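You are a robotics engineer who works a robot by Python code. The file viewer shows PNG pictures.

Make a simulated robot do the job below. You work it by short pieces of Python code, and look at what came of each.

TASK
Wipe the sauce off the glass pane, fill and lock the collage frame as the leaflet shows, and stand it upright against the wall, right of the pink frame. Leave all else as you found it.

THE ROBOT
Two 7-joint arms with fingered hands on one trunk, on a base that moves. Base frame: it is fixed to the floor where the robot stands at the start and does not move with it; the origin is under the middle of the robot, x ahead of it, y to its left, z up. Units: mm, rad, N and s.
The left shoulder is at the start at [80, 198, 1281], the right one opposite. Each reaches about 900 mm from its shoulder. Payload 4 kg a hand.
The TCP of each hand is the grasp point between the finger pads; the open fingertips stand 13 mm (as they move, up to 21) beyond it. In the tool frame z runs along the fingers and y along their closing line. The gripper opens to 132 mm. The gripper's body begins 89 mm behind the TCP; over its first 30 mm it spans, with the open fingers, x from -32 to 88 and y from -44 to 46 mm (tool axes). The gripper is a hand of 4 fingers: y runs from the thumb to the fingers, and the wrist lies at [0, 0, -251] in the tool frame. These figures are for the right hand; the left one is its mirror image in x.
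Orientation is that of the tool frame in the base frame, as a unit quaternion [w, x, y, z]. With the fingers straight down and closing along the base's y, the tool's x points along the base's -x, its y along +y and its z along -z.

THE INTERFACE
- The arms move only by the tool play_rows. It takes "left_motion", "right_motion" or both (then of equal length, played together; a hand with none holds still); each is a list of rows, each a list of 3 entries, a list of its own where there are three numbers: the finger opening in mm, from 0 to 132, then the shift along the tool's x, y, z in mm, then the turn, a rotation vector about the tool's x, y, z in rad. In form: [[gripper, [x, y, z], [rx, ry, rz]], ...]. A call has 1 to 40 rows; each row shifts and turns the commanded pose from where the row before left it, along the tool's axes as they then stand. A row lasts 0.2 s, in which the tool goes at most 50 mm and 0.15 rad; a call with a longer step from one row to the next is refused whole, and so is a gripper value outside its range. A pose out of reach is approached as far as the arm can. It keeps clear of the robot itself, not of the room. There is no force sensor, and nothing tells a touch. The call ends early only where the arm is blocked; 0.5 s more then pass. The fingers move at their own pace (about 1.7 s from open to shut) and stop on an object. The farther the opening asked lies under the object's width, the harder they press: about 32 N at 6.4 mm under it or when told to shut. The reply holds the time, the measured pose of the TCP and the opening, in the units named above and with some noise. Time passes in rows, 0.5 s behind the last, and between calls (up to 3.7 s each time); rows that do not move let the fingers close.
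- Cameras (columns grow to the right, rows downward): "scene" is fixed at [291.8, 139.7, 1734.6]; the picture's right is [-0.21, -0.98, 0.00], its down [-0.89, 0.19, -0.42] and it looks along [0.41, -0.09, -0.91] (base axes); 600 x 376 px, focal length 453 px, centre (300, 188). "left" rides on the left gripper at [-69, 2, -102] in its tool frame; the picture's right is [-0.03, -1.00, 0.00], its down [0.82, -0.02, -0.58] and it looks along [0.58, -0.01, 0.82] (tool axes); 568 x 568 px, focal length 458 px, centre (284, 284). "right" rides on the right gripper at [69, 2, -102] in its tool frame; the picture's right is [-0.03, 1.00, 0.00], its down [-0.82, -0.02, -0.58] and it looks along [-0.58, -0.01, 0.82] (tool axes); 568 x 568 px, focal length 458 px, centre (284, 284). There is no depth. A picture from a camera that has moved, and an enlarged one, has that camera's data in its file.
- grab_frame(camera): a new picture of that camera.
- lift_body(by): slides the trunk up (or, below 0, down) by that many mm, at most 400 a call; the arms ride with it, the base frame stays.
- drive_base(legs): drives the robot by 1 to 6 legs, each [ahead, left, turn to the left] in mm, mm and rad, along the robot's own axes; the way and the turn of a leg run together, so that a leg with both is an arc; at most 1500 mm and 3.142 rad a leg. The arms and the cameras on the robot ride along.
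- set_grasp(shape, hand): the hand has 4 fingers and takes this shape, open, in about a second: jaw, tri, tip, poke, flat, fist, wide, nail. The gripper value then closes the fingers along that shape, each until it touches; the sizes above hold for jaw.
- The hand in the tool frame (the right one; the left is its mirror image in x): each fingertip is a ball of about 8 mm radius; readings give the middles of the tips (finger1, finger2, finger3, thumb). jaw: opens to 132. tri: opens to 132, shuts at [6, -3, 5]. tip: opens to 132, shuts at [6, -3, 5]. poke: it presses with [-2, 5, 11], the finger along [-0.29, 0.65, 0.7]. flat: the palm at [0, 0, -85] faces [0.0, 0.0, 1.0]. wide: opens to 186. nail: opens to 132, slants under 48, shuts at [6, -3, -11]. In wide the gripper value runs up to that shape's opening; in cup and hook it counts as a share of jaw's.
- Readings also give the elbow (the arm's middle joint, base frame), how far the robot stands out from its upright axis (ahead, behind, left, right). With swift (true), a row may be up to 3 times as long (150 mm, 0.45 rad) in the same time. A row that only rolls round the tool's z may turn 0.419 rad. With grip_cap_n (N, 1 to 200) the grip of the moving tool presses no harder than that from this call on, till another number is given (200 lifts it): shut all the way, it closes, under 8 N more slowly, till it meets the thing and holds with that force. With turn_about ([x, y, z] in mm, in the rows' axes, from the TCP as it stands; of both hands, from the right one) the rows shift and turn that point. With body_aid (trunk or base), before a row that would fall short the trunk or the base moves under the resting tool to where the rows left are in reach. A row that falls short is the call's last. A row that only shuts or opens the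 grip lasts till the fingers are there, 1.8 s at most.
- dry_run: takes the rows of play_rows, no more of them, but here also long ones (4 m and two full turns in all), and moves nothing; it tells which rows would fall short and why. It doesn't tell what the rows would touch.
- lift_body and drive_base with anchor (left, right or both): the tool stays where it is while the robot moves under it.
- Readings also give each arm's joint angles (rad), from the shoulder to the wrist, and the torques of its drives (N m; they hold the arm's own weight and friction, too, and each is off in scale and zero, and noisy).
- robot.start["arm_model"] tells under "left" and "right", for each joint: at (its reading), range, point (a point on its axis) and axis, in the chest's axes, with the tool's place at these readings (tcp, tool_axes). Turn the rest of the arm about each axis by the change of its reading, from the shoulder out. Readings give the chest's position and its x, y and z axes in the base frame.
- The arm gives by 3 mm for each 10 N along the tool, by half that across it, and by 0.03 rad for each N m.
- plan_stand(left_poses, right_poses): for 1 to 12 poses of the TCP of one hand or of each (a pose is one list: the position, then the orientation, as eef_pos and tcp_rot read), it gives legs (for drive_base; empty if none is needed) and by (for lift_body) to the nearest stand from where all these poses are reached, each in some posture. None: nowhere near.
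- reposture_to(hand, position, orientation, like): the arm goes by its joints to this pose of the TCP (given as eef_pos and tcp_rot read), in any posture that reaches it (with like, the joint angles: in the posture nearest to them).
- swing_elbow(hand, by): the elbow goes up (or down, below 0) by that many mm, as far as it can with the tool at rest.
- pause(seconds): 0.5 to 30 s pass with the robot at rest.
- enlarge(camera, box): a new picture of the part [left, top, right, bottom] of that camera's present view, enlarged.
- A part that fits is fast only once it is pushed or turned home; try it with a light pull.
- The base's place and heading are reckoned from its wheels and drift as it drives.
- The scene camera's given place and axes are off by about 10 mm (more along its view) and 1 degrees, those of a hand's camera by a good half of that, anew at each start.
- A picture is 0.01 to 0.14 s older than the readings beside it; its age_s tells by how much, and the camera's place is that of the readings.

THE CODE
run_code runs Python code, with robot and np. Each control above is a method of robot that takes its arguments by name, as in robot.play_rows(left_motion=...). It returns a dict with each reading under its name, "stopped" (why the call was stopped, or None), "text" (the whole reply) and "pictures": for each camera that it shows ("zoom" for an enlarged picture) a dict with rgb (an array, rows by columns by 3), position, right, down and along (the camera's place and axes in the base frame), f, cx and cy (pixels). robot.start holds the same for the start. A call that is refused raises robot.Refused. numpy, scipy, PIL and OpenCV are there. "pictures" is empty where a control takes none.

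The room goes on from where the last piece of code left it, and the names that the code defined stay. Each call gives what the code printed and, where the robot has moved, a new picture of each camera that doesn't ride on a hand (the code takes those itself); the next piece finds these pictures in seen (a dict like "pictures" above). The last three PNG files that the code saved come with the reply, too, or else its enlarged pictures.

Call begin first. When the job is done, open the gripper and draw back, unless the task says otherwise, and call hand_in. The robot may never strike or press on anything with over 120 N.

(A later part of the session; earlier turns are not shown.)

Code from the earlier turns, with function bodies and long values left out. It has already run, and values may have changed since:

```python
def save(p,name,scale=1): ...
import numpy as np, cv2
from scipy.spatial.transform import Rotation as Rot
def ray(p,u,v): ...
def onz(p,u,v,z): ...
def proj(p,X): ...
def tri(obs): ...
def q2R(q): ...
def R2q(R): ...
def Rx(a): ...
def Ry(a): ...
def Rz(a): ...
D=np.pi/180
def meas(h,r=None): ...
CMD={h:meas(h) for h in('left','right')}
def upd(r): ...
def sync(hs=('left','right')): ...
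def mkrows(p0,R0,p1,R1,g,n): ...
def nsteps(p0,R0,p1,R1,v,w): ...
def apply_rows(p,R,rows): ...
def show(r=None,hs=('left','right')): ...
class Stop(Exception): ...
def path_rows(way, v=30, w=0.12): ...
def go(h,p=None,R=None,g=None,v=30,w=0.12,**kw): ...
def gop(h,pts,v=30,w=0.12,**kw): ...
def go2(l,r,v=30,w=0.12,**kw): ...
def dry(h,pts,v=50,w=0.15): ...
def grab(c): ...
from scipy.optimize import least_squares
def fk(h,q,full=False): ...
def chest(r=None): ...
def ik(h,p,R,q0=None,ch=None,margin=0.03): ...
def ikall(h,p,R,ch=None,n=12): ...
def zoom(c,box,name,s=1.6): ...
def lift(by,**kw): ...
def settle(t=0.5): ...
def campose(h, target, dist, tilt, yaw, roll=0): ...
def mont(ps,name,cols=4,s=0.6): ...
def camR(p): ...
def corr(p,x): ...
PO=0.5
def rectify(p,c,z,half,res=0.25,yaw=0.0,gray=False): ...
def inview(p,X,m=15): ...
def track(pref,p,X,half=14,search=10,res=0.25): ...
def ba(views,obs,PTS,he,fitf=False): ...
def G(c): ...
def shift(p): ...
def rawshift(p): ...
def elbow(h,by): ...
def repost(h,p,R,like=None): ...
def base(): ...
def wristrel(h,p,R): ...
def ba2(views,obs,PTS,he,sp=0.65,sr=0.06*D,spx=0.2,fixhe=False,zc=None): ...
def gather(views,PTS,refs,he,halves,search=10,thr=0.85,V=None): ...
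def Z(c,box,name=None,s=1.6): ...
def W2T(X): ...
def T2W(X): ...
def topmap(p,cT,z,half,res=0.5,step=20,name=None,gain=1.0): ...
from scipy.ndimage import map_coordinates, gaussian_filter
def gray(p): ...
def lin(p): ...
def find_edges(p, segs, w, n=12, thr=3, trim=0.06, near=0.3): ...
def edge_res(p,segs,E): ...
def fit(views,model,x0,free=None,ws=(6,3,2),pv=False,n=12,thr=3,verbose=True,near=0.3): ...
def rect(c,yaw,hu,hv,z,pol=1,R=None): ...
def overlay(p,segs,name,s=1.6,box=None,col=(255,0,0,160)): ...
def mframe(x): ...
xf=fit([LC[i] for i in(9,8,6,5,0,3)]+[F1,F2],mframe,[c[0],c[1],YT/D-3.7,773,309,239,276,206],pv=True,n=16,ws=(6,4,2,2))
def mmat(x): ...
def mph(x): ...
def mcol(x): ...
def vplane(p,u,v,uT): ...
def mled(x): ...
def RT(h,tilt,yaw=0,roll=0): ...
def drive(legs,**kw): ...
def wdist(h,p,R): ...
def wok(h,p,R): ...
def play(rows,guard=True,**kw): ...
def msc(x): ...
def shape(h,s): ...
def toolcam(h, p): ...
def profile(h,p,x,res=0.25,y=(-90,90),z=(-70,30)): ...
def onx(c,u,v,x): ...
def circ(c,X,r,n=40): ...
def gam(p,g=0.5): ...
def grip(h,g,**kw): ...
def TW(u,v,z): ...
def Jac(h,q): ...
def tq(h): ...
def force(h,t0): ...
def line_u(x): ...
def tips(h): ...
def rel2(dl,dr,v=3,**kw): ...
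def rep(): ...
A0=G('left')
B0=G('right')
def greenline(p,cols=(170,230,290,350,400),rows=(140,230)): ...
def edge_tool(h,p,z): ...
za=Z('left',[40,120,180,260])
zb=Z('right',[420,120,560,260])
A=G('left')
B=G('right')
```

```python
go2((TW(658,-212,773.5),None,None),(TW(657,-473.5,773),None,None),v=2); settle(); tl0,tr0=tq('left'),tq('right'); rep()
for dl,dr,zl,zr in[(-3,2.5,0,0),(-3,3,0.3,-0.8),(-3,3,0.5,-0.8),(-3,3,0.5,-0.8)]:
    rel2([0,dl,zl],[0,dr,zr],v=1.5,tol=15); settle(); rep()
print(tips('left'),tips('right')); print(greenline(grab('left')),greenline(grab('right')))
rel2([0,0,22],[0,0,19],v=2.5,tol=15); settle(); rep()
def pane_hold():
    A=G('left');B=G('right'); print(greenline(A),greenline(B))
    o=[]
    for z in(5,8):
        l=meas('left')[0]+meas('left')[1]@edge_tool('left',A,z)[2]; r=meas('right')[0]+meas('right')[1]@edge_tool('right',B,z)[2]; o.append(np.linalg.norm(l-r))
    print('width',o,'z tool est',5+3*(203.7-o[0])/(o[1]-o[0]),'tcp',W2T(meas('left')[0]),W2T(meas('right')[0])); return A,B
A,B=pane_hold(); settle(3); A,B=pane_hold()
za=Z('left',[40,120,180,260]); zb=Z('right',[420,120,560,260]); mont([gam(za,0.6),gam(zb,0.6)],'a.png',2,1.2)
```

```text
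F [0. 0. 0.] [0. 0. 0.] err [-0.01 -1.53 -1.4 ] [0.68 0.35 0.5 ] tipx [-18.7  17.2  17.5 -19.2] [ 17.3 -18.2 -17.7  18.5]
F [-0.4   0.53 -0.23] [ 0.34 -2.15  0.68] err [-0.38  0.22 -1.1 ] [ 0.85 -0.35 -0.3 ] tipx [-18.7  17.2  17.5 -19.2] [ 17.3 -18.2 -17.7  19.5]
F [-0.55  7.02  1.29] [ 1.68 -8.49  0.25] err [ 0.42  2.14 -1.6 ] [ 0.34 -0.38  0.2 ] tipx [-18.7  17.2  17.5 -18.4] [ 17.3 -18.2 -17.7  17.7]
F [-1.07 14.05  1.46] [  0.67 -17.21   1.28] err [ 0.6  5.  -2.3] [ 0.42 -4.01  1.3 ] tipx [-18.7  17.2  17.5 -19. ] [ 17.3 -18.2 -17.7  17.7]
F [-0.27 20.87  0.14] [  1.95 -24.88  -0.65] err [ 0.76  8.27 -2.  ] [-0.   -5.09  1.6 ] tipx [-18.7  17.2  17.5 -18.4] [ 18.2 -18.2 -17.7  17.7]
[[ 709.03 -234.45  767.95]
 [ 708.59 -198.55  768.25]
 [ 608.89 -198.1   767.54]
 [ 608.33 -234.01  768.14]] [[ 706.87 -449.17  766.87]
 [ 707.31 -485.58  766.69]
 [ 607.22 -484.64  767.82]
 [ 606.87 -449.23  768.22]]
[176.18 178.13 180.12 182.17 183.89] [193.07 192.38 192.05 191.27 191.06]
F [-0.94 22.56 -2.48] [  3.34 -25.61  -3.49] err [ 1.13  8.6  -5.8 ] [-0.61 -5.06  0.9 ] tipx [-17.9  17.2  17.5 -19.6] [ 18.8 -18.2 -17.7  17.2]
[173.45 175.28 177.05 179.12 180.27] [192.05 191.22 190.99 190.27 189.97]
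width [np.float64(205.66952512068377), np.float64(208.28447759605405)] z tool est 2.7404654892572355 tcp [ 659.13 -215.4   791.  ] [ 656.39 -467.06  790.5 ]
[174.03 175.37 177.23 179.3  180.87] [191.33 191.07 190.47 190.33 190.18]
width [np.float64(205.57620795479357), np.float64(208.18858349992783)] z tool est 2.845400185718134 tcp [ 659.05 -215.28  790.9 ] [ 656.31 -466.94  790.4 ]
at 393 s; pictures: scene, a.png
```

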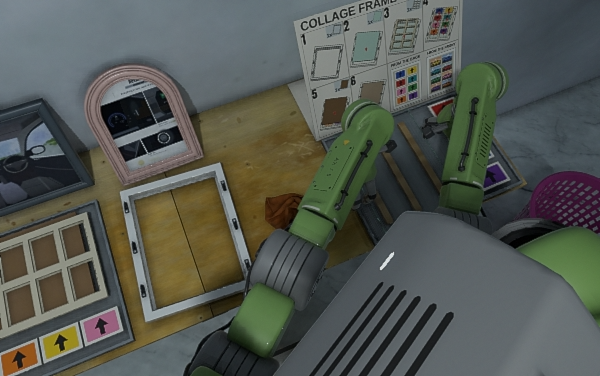

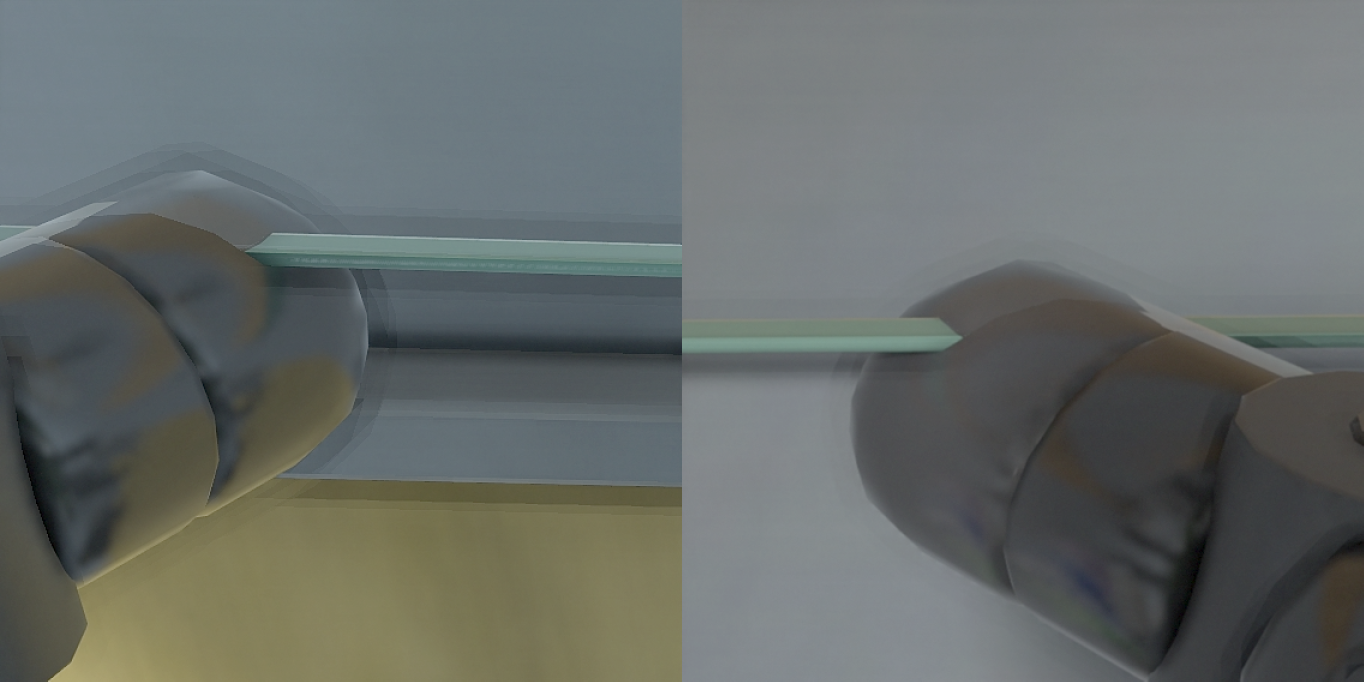

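```python
def obj(d=(0,0,0),yaw=0,R=None,c=None,v=12,w=0.03,tol=20,**kw):
    c=(CMD['left'][0]+CMD['right'][0])/2 if c is None else c
    R=Rz(yaw) if R is None else R; rv=Rot.from_matrix(R).as_rotvec(); d=T2W(d)
    n=max(1,int(np.ceil(np.linalg.norm(d)/v)),int(np.ceil(np.linalg.norm(rv)/w)))
    way=[]
    for i in range(1,n+1):
        Ri=Rot.from_rotvec(rv*i/n).as_matrix()
        way.append({h:(c+d*i/n+Ri@(CMD[h][0]-c),Ri@CMD[h][1],None) for h in('left','right')})
    return play(path_rows(way,50,0.15),tol=tol,**kw)
obj([0,0,48],v=6); settle(); A,B=pane_hold()
obj([12,110,0],v=10); settle(); A,B=pane_hold()
obj([12,130,0],v=10); settle(); A,B=pane_hold(); show()
mont([gam(A,0.7),gam(B,0.7)],'b.png',2,1.1)
```

```text
[173.58 175.26 177.48 179.8  181.23] [191.69 191.41 191.34 190.5  190.21]
width [np.float64(204.1827807508119), np.float64(206.80453255965998)] z tool est 4.447566986490572 tcp [ 659.45 -216.79  838.8 ] [ 658.39 -466.76  837.6 ]
[172.61 173.93 175.66 178.82 180.11] [190.35 190.17 190.01 189.24 189.12]
width [np.float64(205.9421934099914), np.float64(208.52768336469532)] z tool est 2.3983344171435563 tcp [ 670.52 -106.04  838.7 ] [ 668.3  -358.63  836.8 ]
[172.38 174.37 176.28 178.27 179.49] [190.97 190.25 189.99 189.17 189.03]
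width [np.float64(203.43665755194274), np.float64(206.03804113348875)] z tool est 5.303695060496315 tcp [684.67  23.58 841.3 ] [ 680.06 -226.26  836.4 ]
left pos [665.7 161.8 841.3] err [ 1.08  7.97 -3.5 ] rot err [ 0.77  0.4  -0.49] open 83.1 q [-0.456, -0.246, 1.607, 0.476, 0.852, -2.337, 1.314] elb [372.4, 238.5, 1047.7]
right pos [711.8 -83.8 836.4] err [-0.05 -4.37 -1.2 ] rot err [-0.98  0.06 -0.4 ] open 83.9 q [0.099, -0.485, 1.635, 0.74, 0.908, -2.424, 0.822] elb [408.8, -110.9, 1026.6]
stopped None t 403.0 base [203.7, 57.5, 0.194] chest [207.0, 60.3, 1210.7]
at 403 s; pictures: scene, b.png
```

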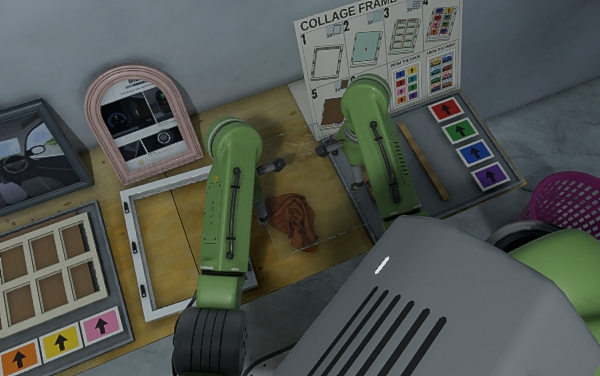

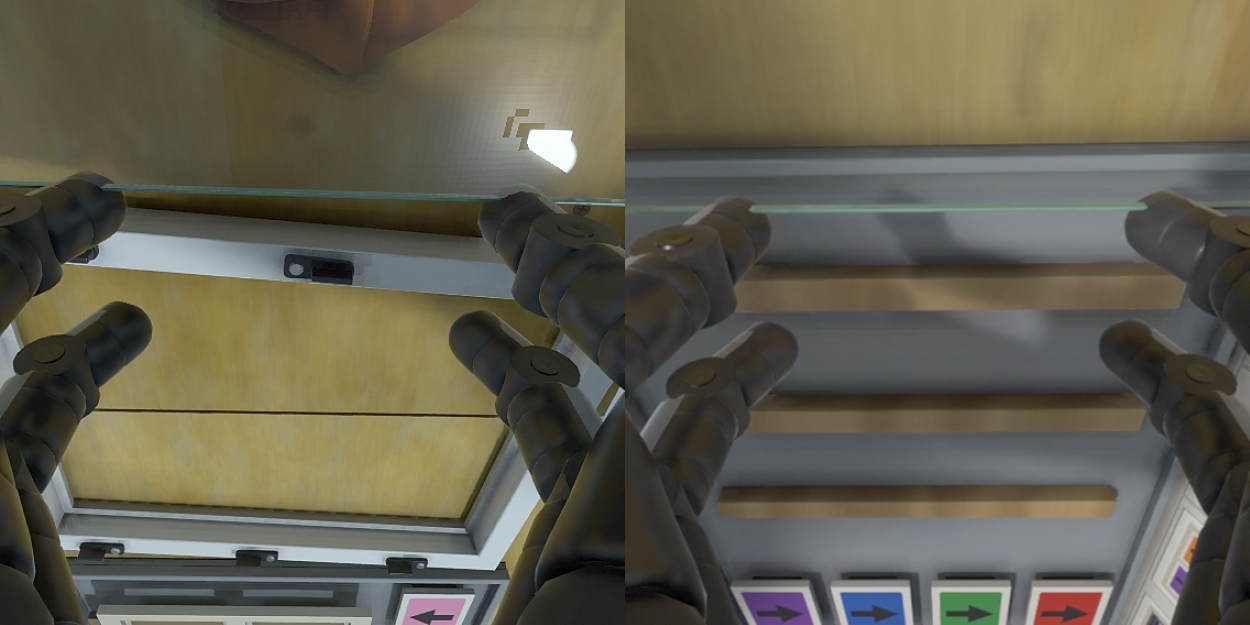

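```python
print(W2T(np.r_[xf[:2],0]))
obj([12,140,0],v=10); settle(); A,B=pane_hold()
obj([-1,131,0],yaw=-4.2*D,v=10); settle(); A,B=pane_hold(); show()
mont([gam(A,0.7),gam(B,0.7)],'b.png',2,1.1)
S=Z('scene',[100,150,290,335]); save(gam(S,0.7),'a.png',2)
```

```text
[694.29 171.18   0.  ]
[220.72 206.5  221.45 217.5  221.46] [190.38 190.22 189.23 188.41 188.13]
width [np.float64(217.64019423222885), np.float64(220.57956347840653)] z tool est -9.22774044161672 tcp [694.81 164.86 840.8 ] [691.83 -86.45 833.6 ]
[205.47 204.53 206.46 190.57 188.46] [189.37 189.37 189.06 188.97 188.37]
width [np.float64(212.63507263116264), np.float64(215.45000960489327)] z tool est -4.522493094388226 tcp [703.32 295.34 843.  ] [682.17  45.54 832.7 ]
left pos [628.9 431.7 843. ] err [-0.19  8.84 -1.8 ] rot err [0.39 0.27 0.05] open 83.6 q [0.194, -0.347, 1.604, 0.627, 0.906, -2.407, 0.654] elb [348.8, 314.2, 1036.6]
right pos [658.8 182.8 832.7] err [-0.32 -3.96 -4.9 ] rot err [-1.3   0.08 -0.03] open 84.0 q [-0.538, -0.145, 1.56, 0.375, 0.801, -2.265, 1.417] elb [429.0, -17.7, 1053.8]
stopped None t 410.8 base [203.7, 57.5, 0.194] chest [205.8, 62.1, 1210.3]
at 411 s; pictures: scene, b.png, a.png
```

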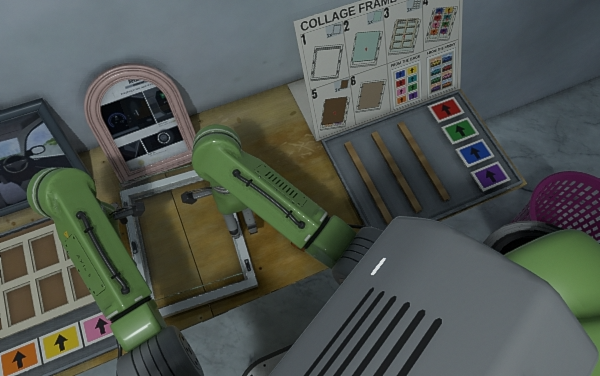

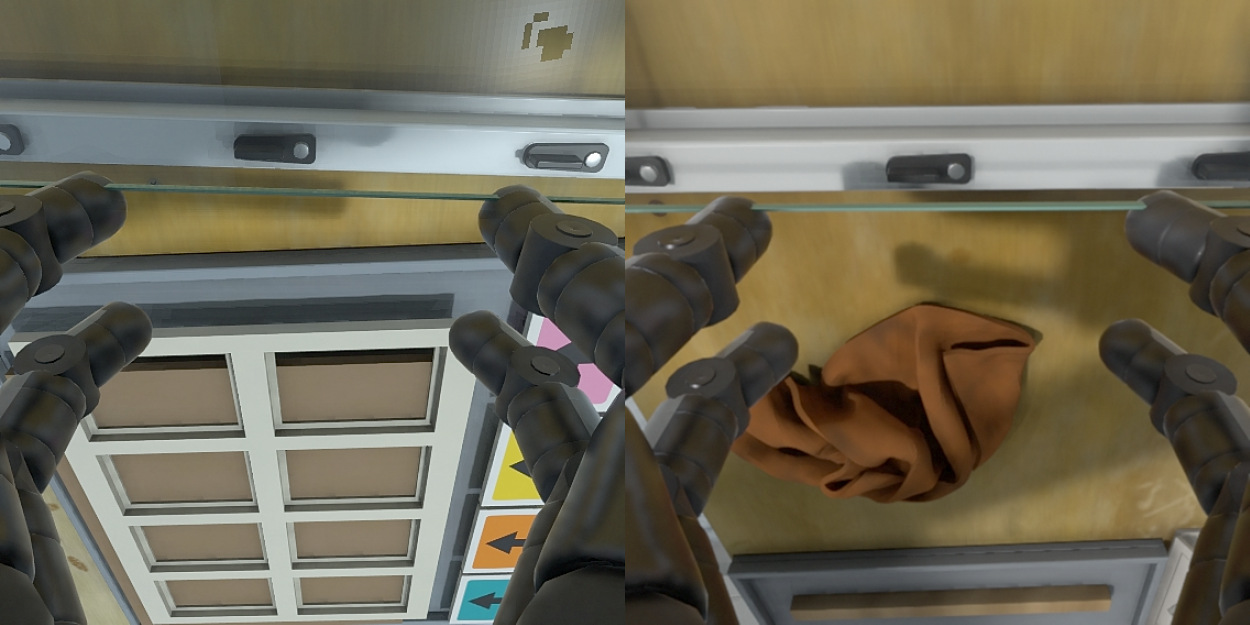

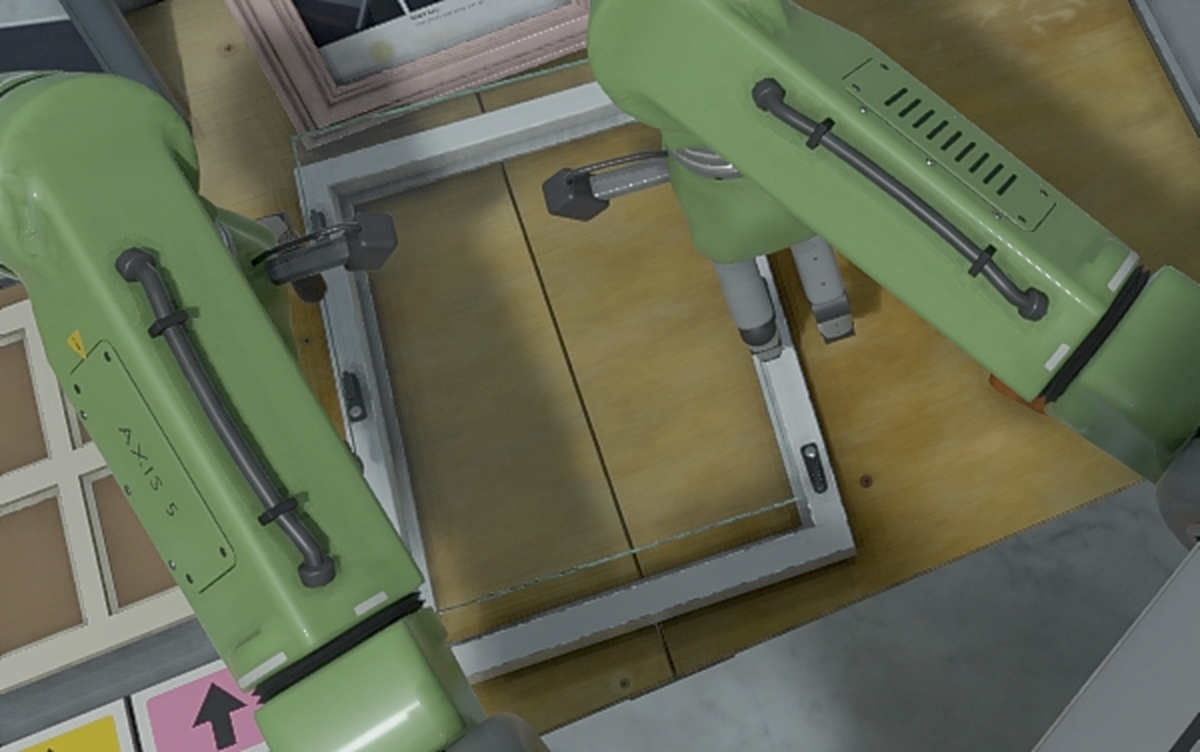

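```python
rel2([0,0,-5],[0,0,5],v=2,tol=20); obj([0,0,-36],v=4); settle(); print(W2T(meas('left')[0]),W2T(meas('right')[0]))
def look3():
    A=G('left');B=G('right');S=Z('scene',[110,150,280,330]); return A,B,S
A,B,S=look3()
mont([gam(A,0.7),gam(B,0.7)],'b.png',2,1.2); save(gam(S,0.7),'a.png',2)
```

```text
[704.3  295.65 800.8 ] [682.47  45.48 801.8 ]
at 414 s; pictures: scene, b.png, a.png
```

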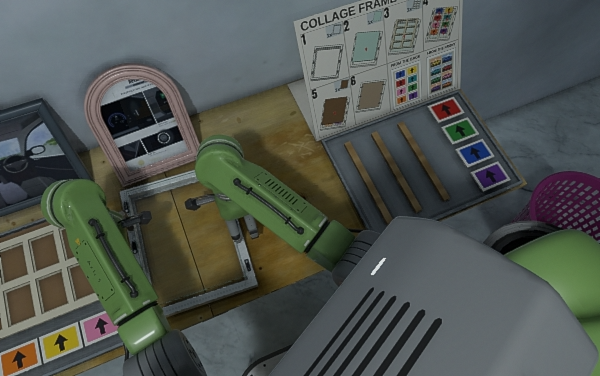

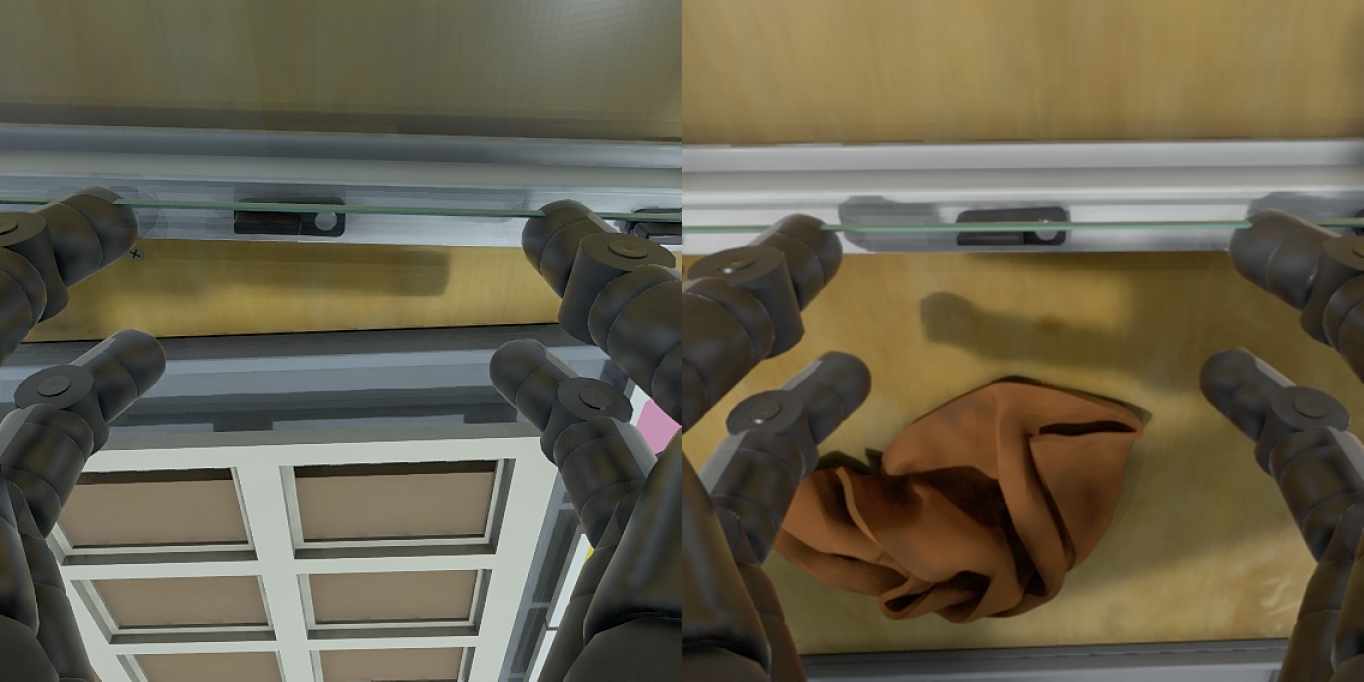

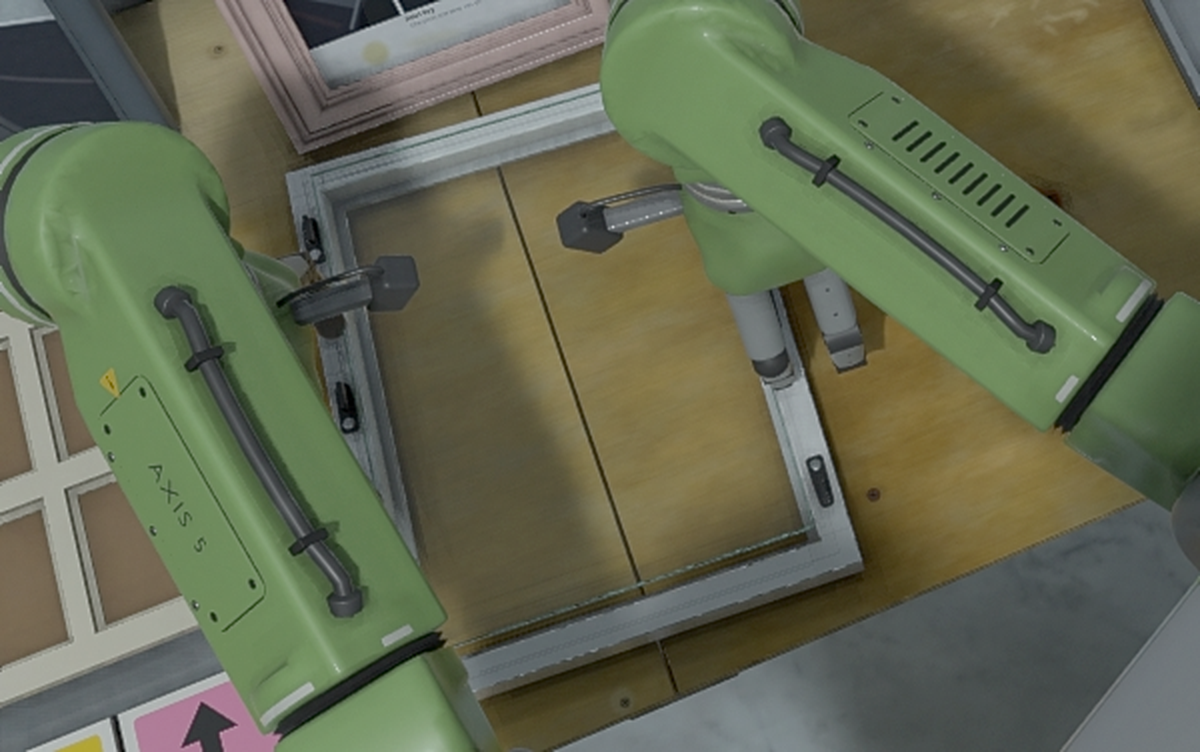

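```python
def ridge_pts(p,A_,B_,w,n=15):
    I=np.asarray(p['rgb']).astype(np.float32); g=gaussian_filter(I[...,1]-0.7*I[...,0]-0.3*I[...,2],0.7); H,W=g.shape
    X=A_[None]+np.linspace(0,1,n)[:,None]*(B_-A_)[None]; uv=proj(p,X); d=uv[-1]-uv[0]; d/=np.linalg.norm(d); nr=np.array([d[1],-d[0]]); s=np.arange(-w-4,w+4.01,0.25); out=[]
    for c in uv:
        pr=np.mean([map_coordinates(g,(c[None]+s[:,None]*nr[None]+a*d[None]-PO)[:,::-1].T,order=1,mode='nearest') for a in range(-4,5)],0)
        k=14; r=pr[k:-k]-np.maximum(pr[:-2*k],pr[2*k:]); ss=s[k:-k]; j=np.argmax(r); lo,hi=max(j-4,0),j+5; ww=np.clip(r[lo:hi]-0.5*r[j],0,None)
        if r[j]>1.5: out.append(c+nr*(ss[lo:hi]*ww).sum()/ww.sum())
    return out
def toF(X,x): return (Rz(-x[2]*D)@(np.array(X)-np.r_[x[:2],0]).T).T
def fromF(X,x): return (Rz(x[2]*D)@np.array(X,float).T).T+np.r_[x[:2],0]
def rline(t,y):
    t=np.array(t);y=np.array(y); s=least_squares(lambda a:a[0]+a[1]*t-y,[np.median(y),0],loss='cauchy',f_scale=0.25); return s.x[0],np.degrees(s.x[1]),np.median(np.abs(s.fun))
def rail_fit(p,side,x0):
    m=lambda x:[(fromF([a,side*119.85,773.4],x),fromF([b,side*119.85,773.4],x),0) for a,b in[(-38,38)]]
    x=np.array(x0[:3]); 
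    for w in(10,4):
        E=find_edges(p,m(x),w,20,8,near=0.1); P=np.array([toF(onz(p,*e[2],773.4),x) for e in E]); a,b,e=rline(P[:,0],P[:,1]-side*119.85)
        x=np.r_[fromF([0,a,0],x)[:2],x[2]+b]
    return x
def screw(p,x,side):
    im=rectify(p,fromF([0,side*111.5,777],x),777,6,0.1,x[2]*D,gray=True); im=cv2.GaussianBlur(im,(0,0),2)
    k=np.zeros((91,91),np.float32); cv2.circle(k,(45,45),40,-1,-1); cv2.circle(k,(45,45),25,1,-1); k[k>0]/=(k>0).sum(); k[k<0]/=(k<0).sum()
    r=cv2.filter2D(im,-1,k)[30:90,30:90]; i,j=np.unravel_index(np.argmax(r),r.shape); return (29.5-i)*0.1,(29.5-j)*0.1
def pane_meas(A,B,S,zt=3.5,hl=137,hw=102):
    out={}; zs=[]
    for h,p,side in(('left',A,1),('right',B,-1)):
        x=rail_fit(p,side,xf); z=meas(h)[0][2]-zt; zs.append(z)
        pts=ridge_pts(p,fromF([-35,side*hw,z],x),fromF([35,side*hw,z],x),14); P=np.array([toF(onz(p,*q,z),x) for q in pts]); a,b,e=rline(P[:,0],P[:,1])
        su=screw(p,x,side); tc=toF(meas(h)[0],x)
        print(h,'edge y %.2f yaw %.2f (res %.2f n%d) z %.1f'%(a,b,e,len(P),z),'screw',np.round(su,1),'tcp x rel screw %.1f'%(tc[0]-su[0])); out[h]=(a,b)
    x=fit([S],lambda x:mframe(x)[:4],xf,free=[0,1,2],ws=(3,2),n=20,verbose=False); z=np.mean(zs)
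    for nm,a_,b_,ax in[('far',[hl,-30],[hl,90],0),('near',[-hl,-90],[-hl,70],0),('right',[-125,-hw],[-70,-hw],1)]:
        pts=ridge_pts(S,fromF([*a_,z],x),fromF([*b_,z],x),5,25); P=np.array([toF(onz(S,*q,z),x) for q in pts])
        if len(P)>4: a,b,e=rline(P[:,1-ax],P[:,ax]); print('scene',nm,'%.2f yaw %.2f (res %.2f n%d) med %.2f'%(a,b*(1 if ax else -1),e,len(P),np.median(P[:,ax]))); out[nm]=(a,b)
    print('=> y off %.2f  x off %.2f'%((out['left'][0]+out['right'][0])/2,(out['far'][0]+out['near'][0])/2 if 'far' in out and 'near' in out else np.nan))
    return out
o=pane_meas(A,B,S)
```

```text
left edge y 100.25 yaw -0.22 (res 0.02 n15) z 797.3 screw [0.8 0.6] tcp x rel screw 0.2
right edge y -101.72 yaw 0.30 (res 0.02 n15) z 798.3 screw [-0.6 -0.4] tcp x rel screw -1.8
scene far 135.38 yaw 0.12 (res 0.09 n24) med 135.36
scene near -136.29 yaw 0.01 (res 0.07 n24) med -136.28
scene right -101.69 yaw 0.01 (res 0.06 n25) med -101.71
=> y off -0.72  x off -0.45
at 414 s; pictures: none, as the robot has not moved
```

```python
def Fd(x,y,z): return W2T(Rz(xf[2]*D)@np.array([x,y,z],float))
rel2(Fd(0.4,0.7,-10),Fd(0.4,0.7,-11),v=2,tol=20); settle(); print(W2T(meas('left')[0]),W2T(meas('right')[0]))
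tl0,tr0=tq('left'),tq('right')
rel2(Fd(0,5,0),Fd(0,-2.6,0),v=1,tol=20); settle(); rep(); print(W2T(meas('left')[0]),W2T(meas('right')[0]))
A,B,S=look3(); o=pane_meas(A,B,S,zt=4.5)
mont([gam(A,0.7),gam(B,0.7)],'b.png',2,1.2); save(gam(S,0.7),'a.png',2)
```

```text
[704.94 294.29 791.3 ] [682.21  44.72 790.3 ]
F [ 1.19 -9.38 -1.04] [-1.09  9.19  1.16] err [ 2.39  5.36 -3.6 ] [-0.1  -2.15 -4.5 ] tipx [-17.6  17.2  17.5 -19.2] [ 18.1 -18.2 -17.7  19.4]
[704.92 297.66 790.2 ] [683.45  45.28 791.1 ]
left edge y 102.87 yaw -0.38 (res 0.02 n15) z 785.7 screw [1.6 0.8] tcp x rel screw -0.2
right edge y -100.36 yaw 0.07 (res 0.02 n15) z 786.6 screw [-0.4 -0.6] tcp x rel screw -1.1
scene far 137.15 yaw -0.08 (res 0.09 n22) med 137.19
scene near -134.66 yaw -0.25 (res 0.07 n23) med -134.68
scene right -100.05 yaw -0.25 (res 0.06 n25) med -99.62
=> y off 1.41  x off 1.25
at 419 s; pictures: scene, b.png, a.png
```

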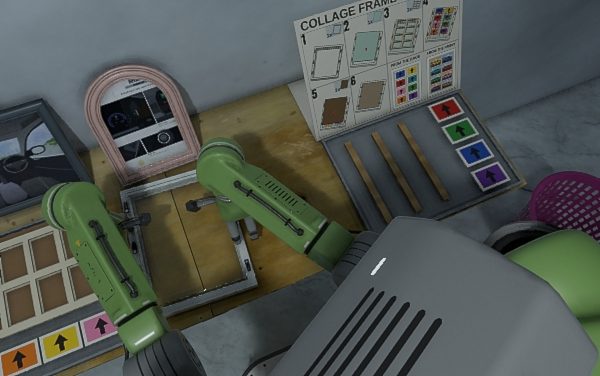

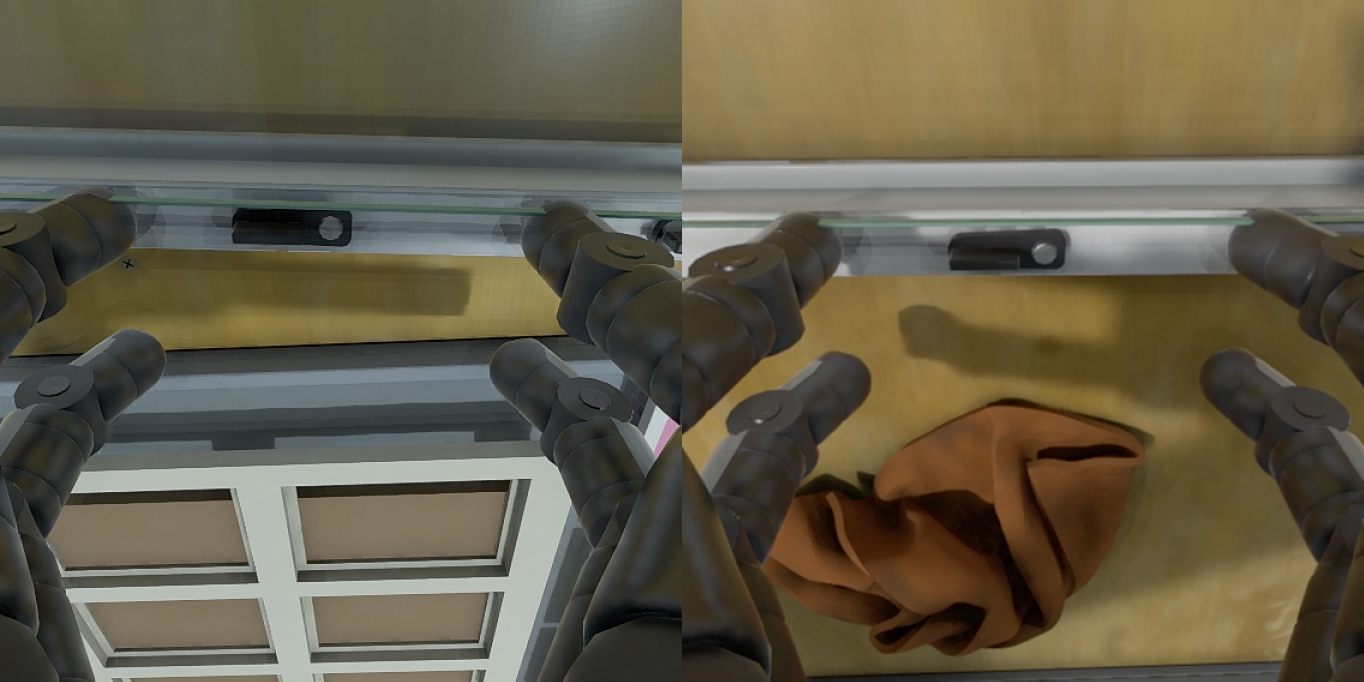

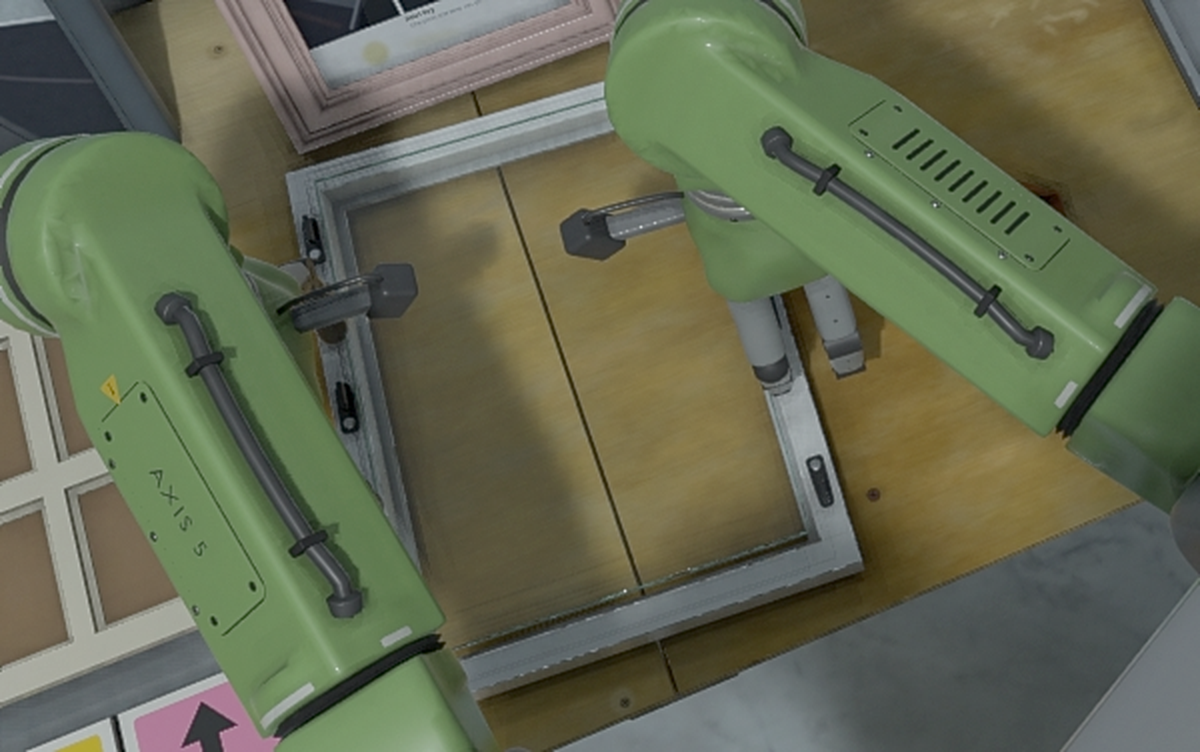

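```python
obj(Fd(-1.2,-1.4,-3.0),yaw=0.2*D,v=1.5); settle(); rep()
rel2(Fd(0,2,0),Fd(0,-2,0),v=1,tol=20); settle(); rep(); print(W2T(meas('left')[0]),W2T(meas('right')[0]))
A,B,S=look3(); o=pane_meas(A,B,S,zt=5)
mont([gam(A,0.7),gam(B,0.7)],'b.png',2,1.2)
```

```text
F [ -1.77 -10.19   0.7 ] [ 1.83 10.31 -0.53] err [ 2.6   5.22 -3.  ] [-1.06 -1.76 -3.9 ] tipx [-18.3  17.2  17.5 -19.2] [ 18.4 -18.2 -17.7  17.9]
F [ -0.25 -14.23  -0.37] [ 0.81 14.19  0.49] err [ 2.16  3.8  -3.3 ] [-0.45 -0.47 -1.9 ] tipx [-18.3  17.2  17.5 -19.2] [ 17.8 -18.2 -17.7  17.9]
[703.11 296.81 787.5 ] [682.08  43.62 790.7 ]
left edge y 101.10 yaw -0.02 (res 0.03 n15) z 782.5 screw [0.4 0.8] tcp x rel screw -0.7
right edge y -101.90 yaw -0.02 (res 0.03 n15) z 785.7 screw [-1.2 -0.4] tcp x rel screw -1.7
scene far 136.14 yaw 0.18 (res 0.08 n25) med 136.04
scene near -136.34 yaw 0.09 (res 0.10 n23) med -136.30
scene right -101.46 yaw 0.06 (res 0.06 n25) med -101.58
=> y off -0.18  x off -0.10
at 421 s; pictures: scene, b.png
```

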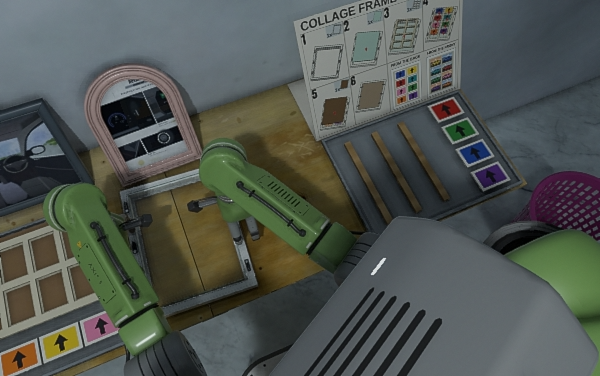

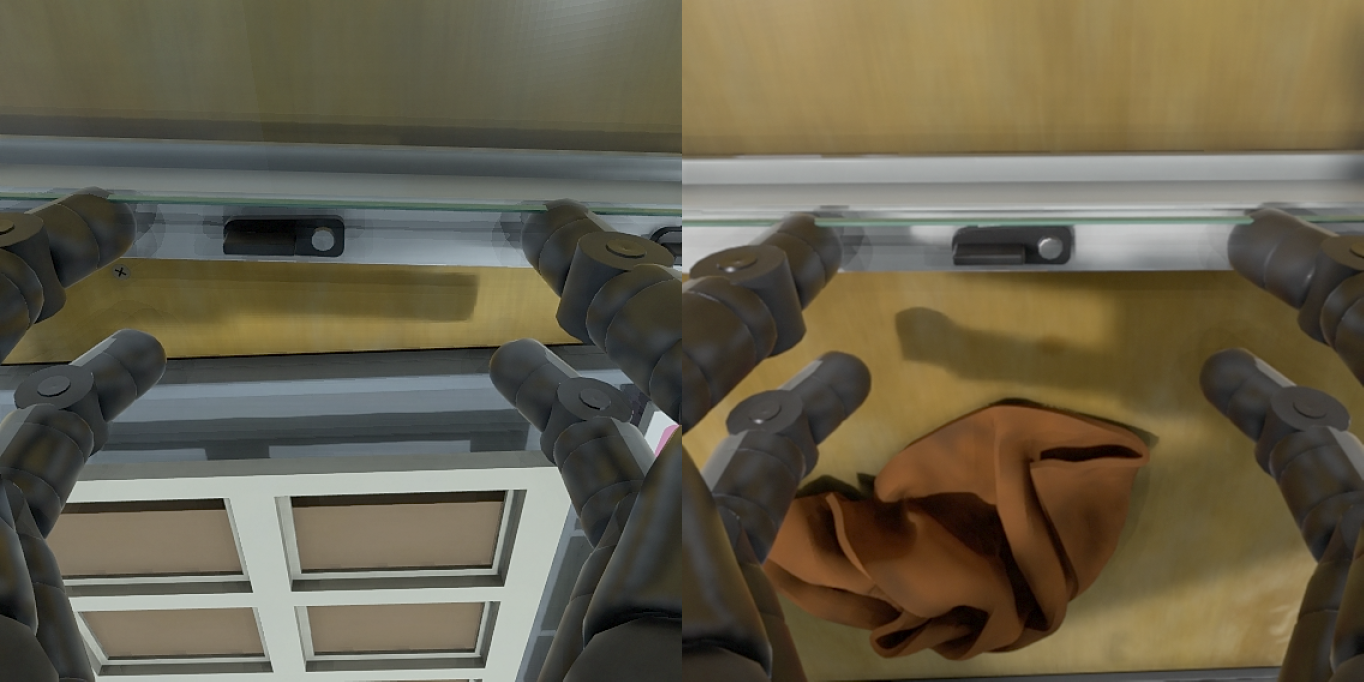

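```python
rel2(Fd(0,1.3,-0.7),Fd(0,-1.0,-4.2),v=1,tol=20); settle(); rep(); print(W2T(meas('left')[0]),W2T(meas('right')[0]))
A,B,S=look3(); o=pane_meas(A,B,S,zt=5)
dy=(o['left'][0]+o['right'][0])/2; dx=(o['far'][0]+o['near'][0])/2
assert abs(dy)<1.5 and abs(dx)<1.5
if max(abs(dx),abs(dy))>0.4: obj(Fd(-dx,-dy,0),v=1)
ims=[]
for i in range(5):
    rel2(Fd(0,1.05,0),Fd(0,-0.95,-0.25),v=0.35,tol=20); rep(); ims.append(gam(G('left'),0.7))
A,B,S=look3(); mont(ims+[gam(B,0.7)],'b.png',3,0.8); save(gam(S,0.7),'a.png',2)
```

```text
F [ -0.12 -17.46   2.4 ] [ 2.88 18.75  2.18] err [ 2.25  3.38 -2.5 ] [-0.58  2.    0.  ] tipx [-18.   17.2  17.5 -18.9] [ 17.9 -18.2 -17.7  17.2]
[703.29 297.69 787.6 ] [681.88  45.1  788.4 ]
left edge y 101.86 yaw 0.00 (res 0.02 n15) z 782.6 screw [0.4 0.6] tcp x rel screw -0.8
right edge y -100.57 yaw -0.13 (res 0.01 n15) z 783.4 screw [ 1.  -0.4] tcp x rel screw -3.9
scene far 136.26 yaw -0.26 (res 0.19 n25) med 136.39
scene near -136.43 yaw -0.30 (res 0.05 n25) med -136.51
scene right -100.31 yaw 0.14 (res 0.06 n25) med -100.55
=> y off 0.77  x off -0.09
F [  1.72 -20.96   2.76] [ 1.85 22.9   3.64] err [ 2.48  1.3  -2.3 ] [ 0.52  3.4  -0.45] tipx [-18.1  17.2  17.5 -18.9] [ 17.7 -18.2 -17.7  18.7]
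F [  0.73 -21.33   3.36] [-0.72 23.09  5.22] err [ 2.01  0.34 -2.5 ] [ 0.27  3.29 -0.4 ] tipx [-17.6  17.2  17.5 -18.9] [ 17.7 -18.2 -17.7  18.7]
F [  0.59 -22.79   3.07] [ 0.66 23.53  3.65] err [ 1.37 -0.49 -3.  ] [ 0.03  2.26 -0.15] tipx [-17.6  17.2  17.5 -18.9] [ 17.6 -18.2 -17.7  18.7]
F [ -0.81 -23.22   3.97] [ 1.62 23.02  3.02] err [ 2.16 -0.8  -2.9 ] [ 0.64  1.87 -0.3 ] tipx [-17.6  17.2  17.5 -18.9] [ 18.2 -18.2 -17.7  18.7]
F [  2.9  -21.85   1.22] [-0.43 23.12  5.69] err [ 0.96  0.12 -3.  ] [ 0.41  2.88 -0.45] tipx [-17.6  17.2  17.5 -18.9] [ 18.2 -18.2 -17.7  18.7]
at 429 s; pictures: scene, b.png, a.png
```

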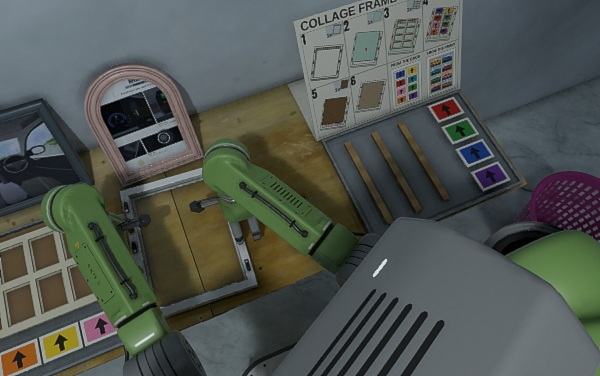

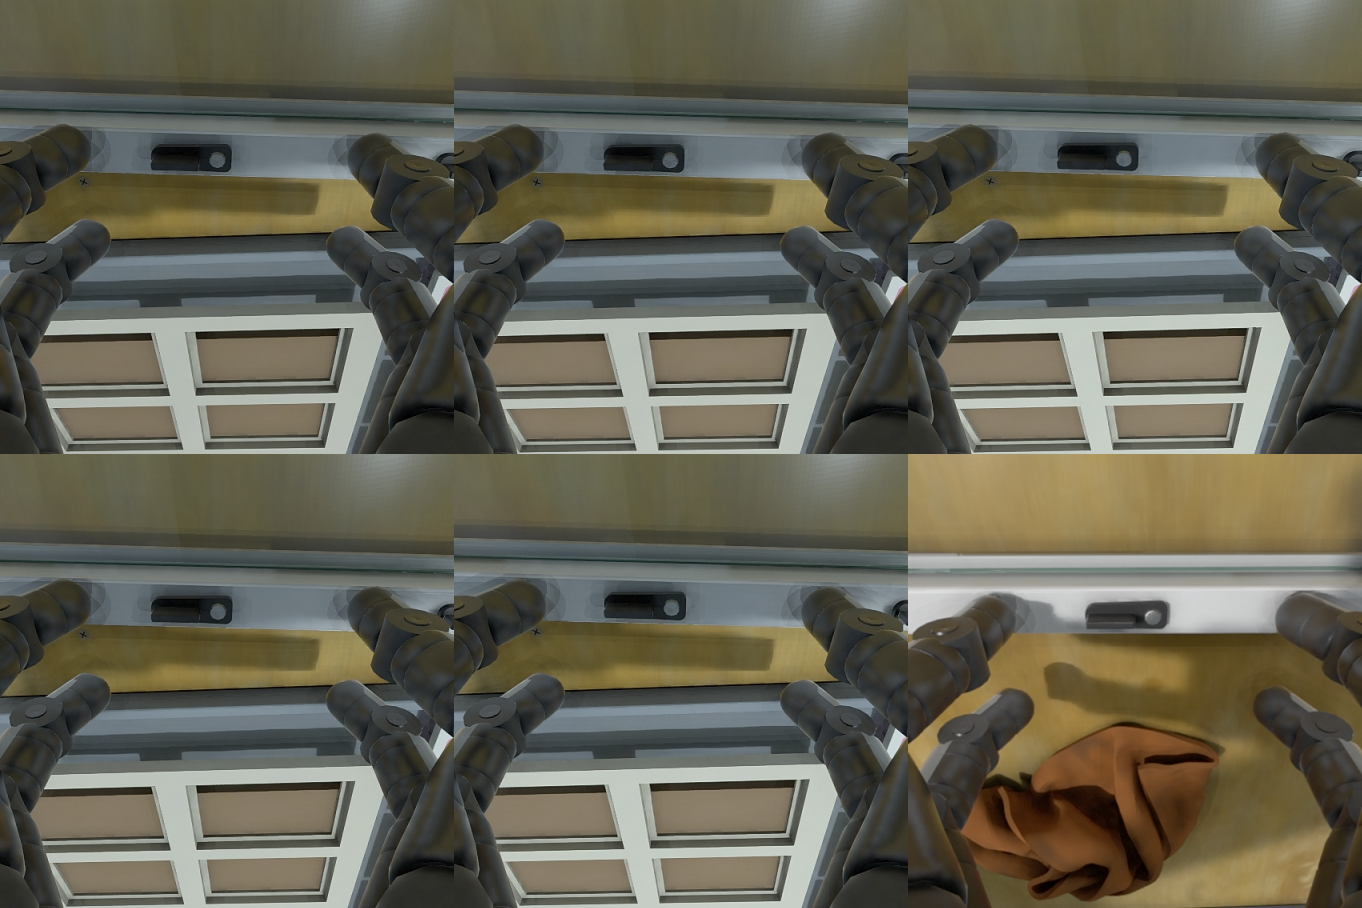

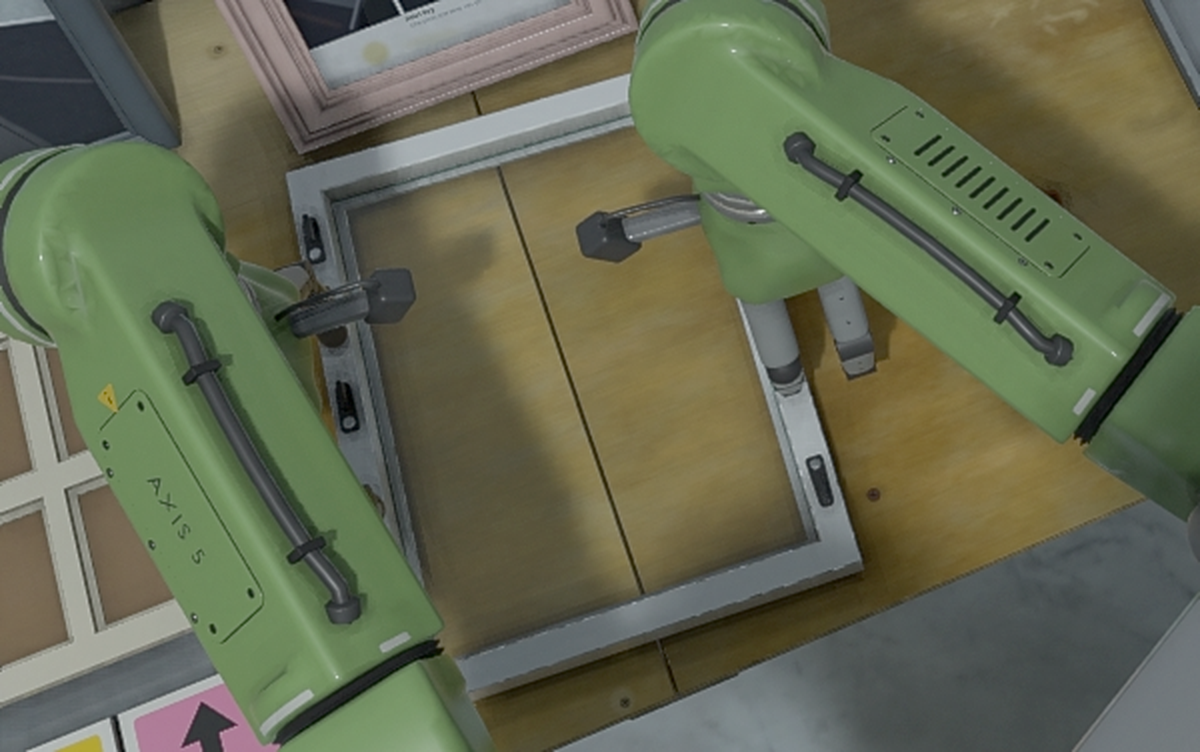

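```python
rel2([0,0,90],[0,0,90],v=20,tol=20); settle(); sync()
go('right',TW(680,-250,880),RT('right',10*D,45*D))
lift(70)
shape('left','wide')
go('left',TW(720,175,960),RT('left',30*D,-10*D)); settle()
A=G('left'); save(gam(A,0.85),'a.png',1.6); show()
xf1=fit([A],mframe,xf,free=[0,1,2],ws=(6,3,2)); print(xf1[:3]-xf[:3])
```

```text
GUARD: wrist too near right [ 680.97 -104.5   878.  ] (np.float64(380.93334916440756), np.float64(391.00416921469383))
Traceback (most recent call last):
  File "code71", line 3, in <module>
    go('right',TW(680,-250,880),RT('right',10*D,45*D))
    ~~^^^^^^^^^^^^^^^^^^^^^^^^^^^^^^^^^^^^^^^^^^^^^^^^
  File "code5", line 66, in go
    def go(h,p=None,R=None,g=None,v=30,w=0.12,**kw): return play(path_rows([{h:(p,R,g)}],v,w),**kw)
                                                            ~~~~^^^^^^^^^^^^^^^^^^^^^^^^^^^^^^^^^^^
  File "code36", line 13, in play
    if wok(h,p,R)<m0: print('GUARD: wrist too near',h,W2T(p),wdist(h,p,R)); raise Stop('guard')
                                                                            ^^^^^^^^^^^^^^^^^^^
Stop: guard
at 431 s; pictures: scene
```

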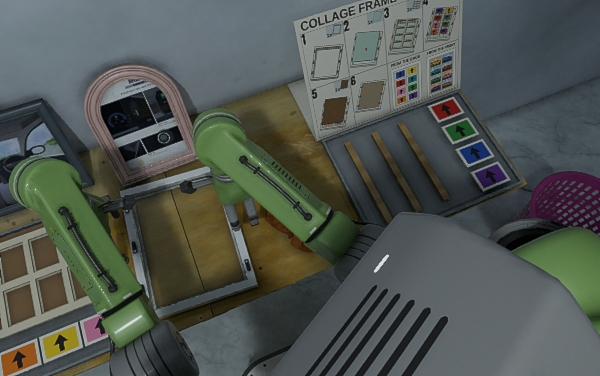

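```python
rel2([0,0,-40],[0,0,-40],v=20,tol=20)
lift(110)
go('right',TW(700,-300,900),RT('right',10*D,30*D))
shape('left','wide')
go('left',TW(750,175,930),RT('left',22*D,-10*D)); settle()
A=G('left'); save(gam(A,0.85),'a.png',1.6); show()
xf1=fit([A],mframe,xf,free=[0,1,2],ws=(6,3,2)); print(xf1[:3]-xf[:3])
```

```text
left pos [701.1 323.2 929.8] err [ 2.1  -0.11 -0.2 ] rot err [ 0.55 -0.14  0.29] open 183.7 q [-0.063, -0.607, 1.559, 0.908, 0.581, -1.775, 2.023] elb [302.9, 279.0, 1111.4]
right pos [ 743.7 -153.8  901.4] err [-2.56 -1.83  1.4 ] rot err [ 0.33 -0.19 -0.15] open 84.1 q [0.367, -0.466, 1.518, 0.747, 0.846, -2.077, 1.405] elb [404.9, -131.9, 1116.3]
stopped None t 442.6 base [203.7, 57.5, 0.194] chest [206.3, 60.5, 1316.8]
fit n 94 med|r| 0.28 inl 0.84
[ 0.1  -1.91 -0.  ]
at 443 s; pictures: scene, a.png
```

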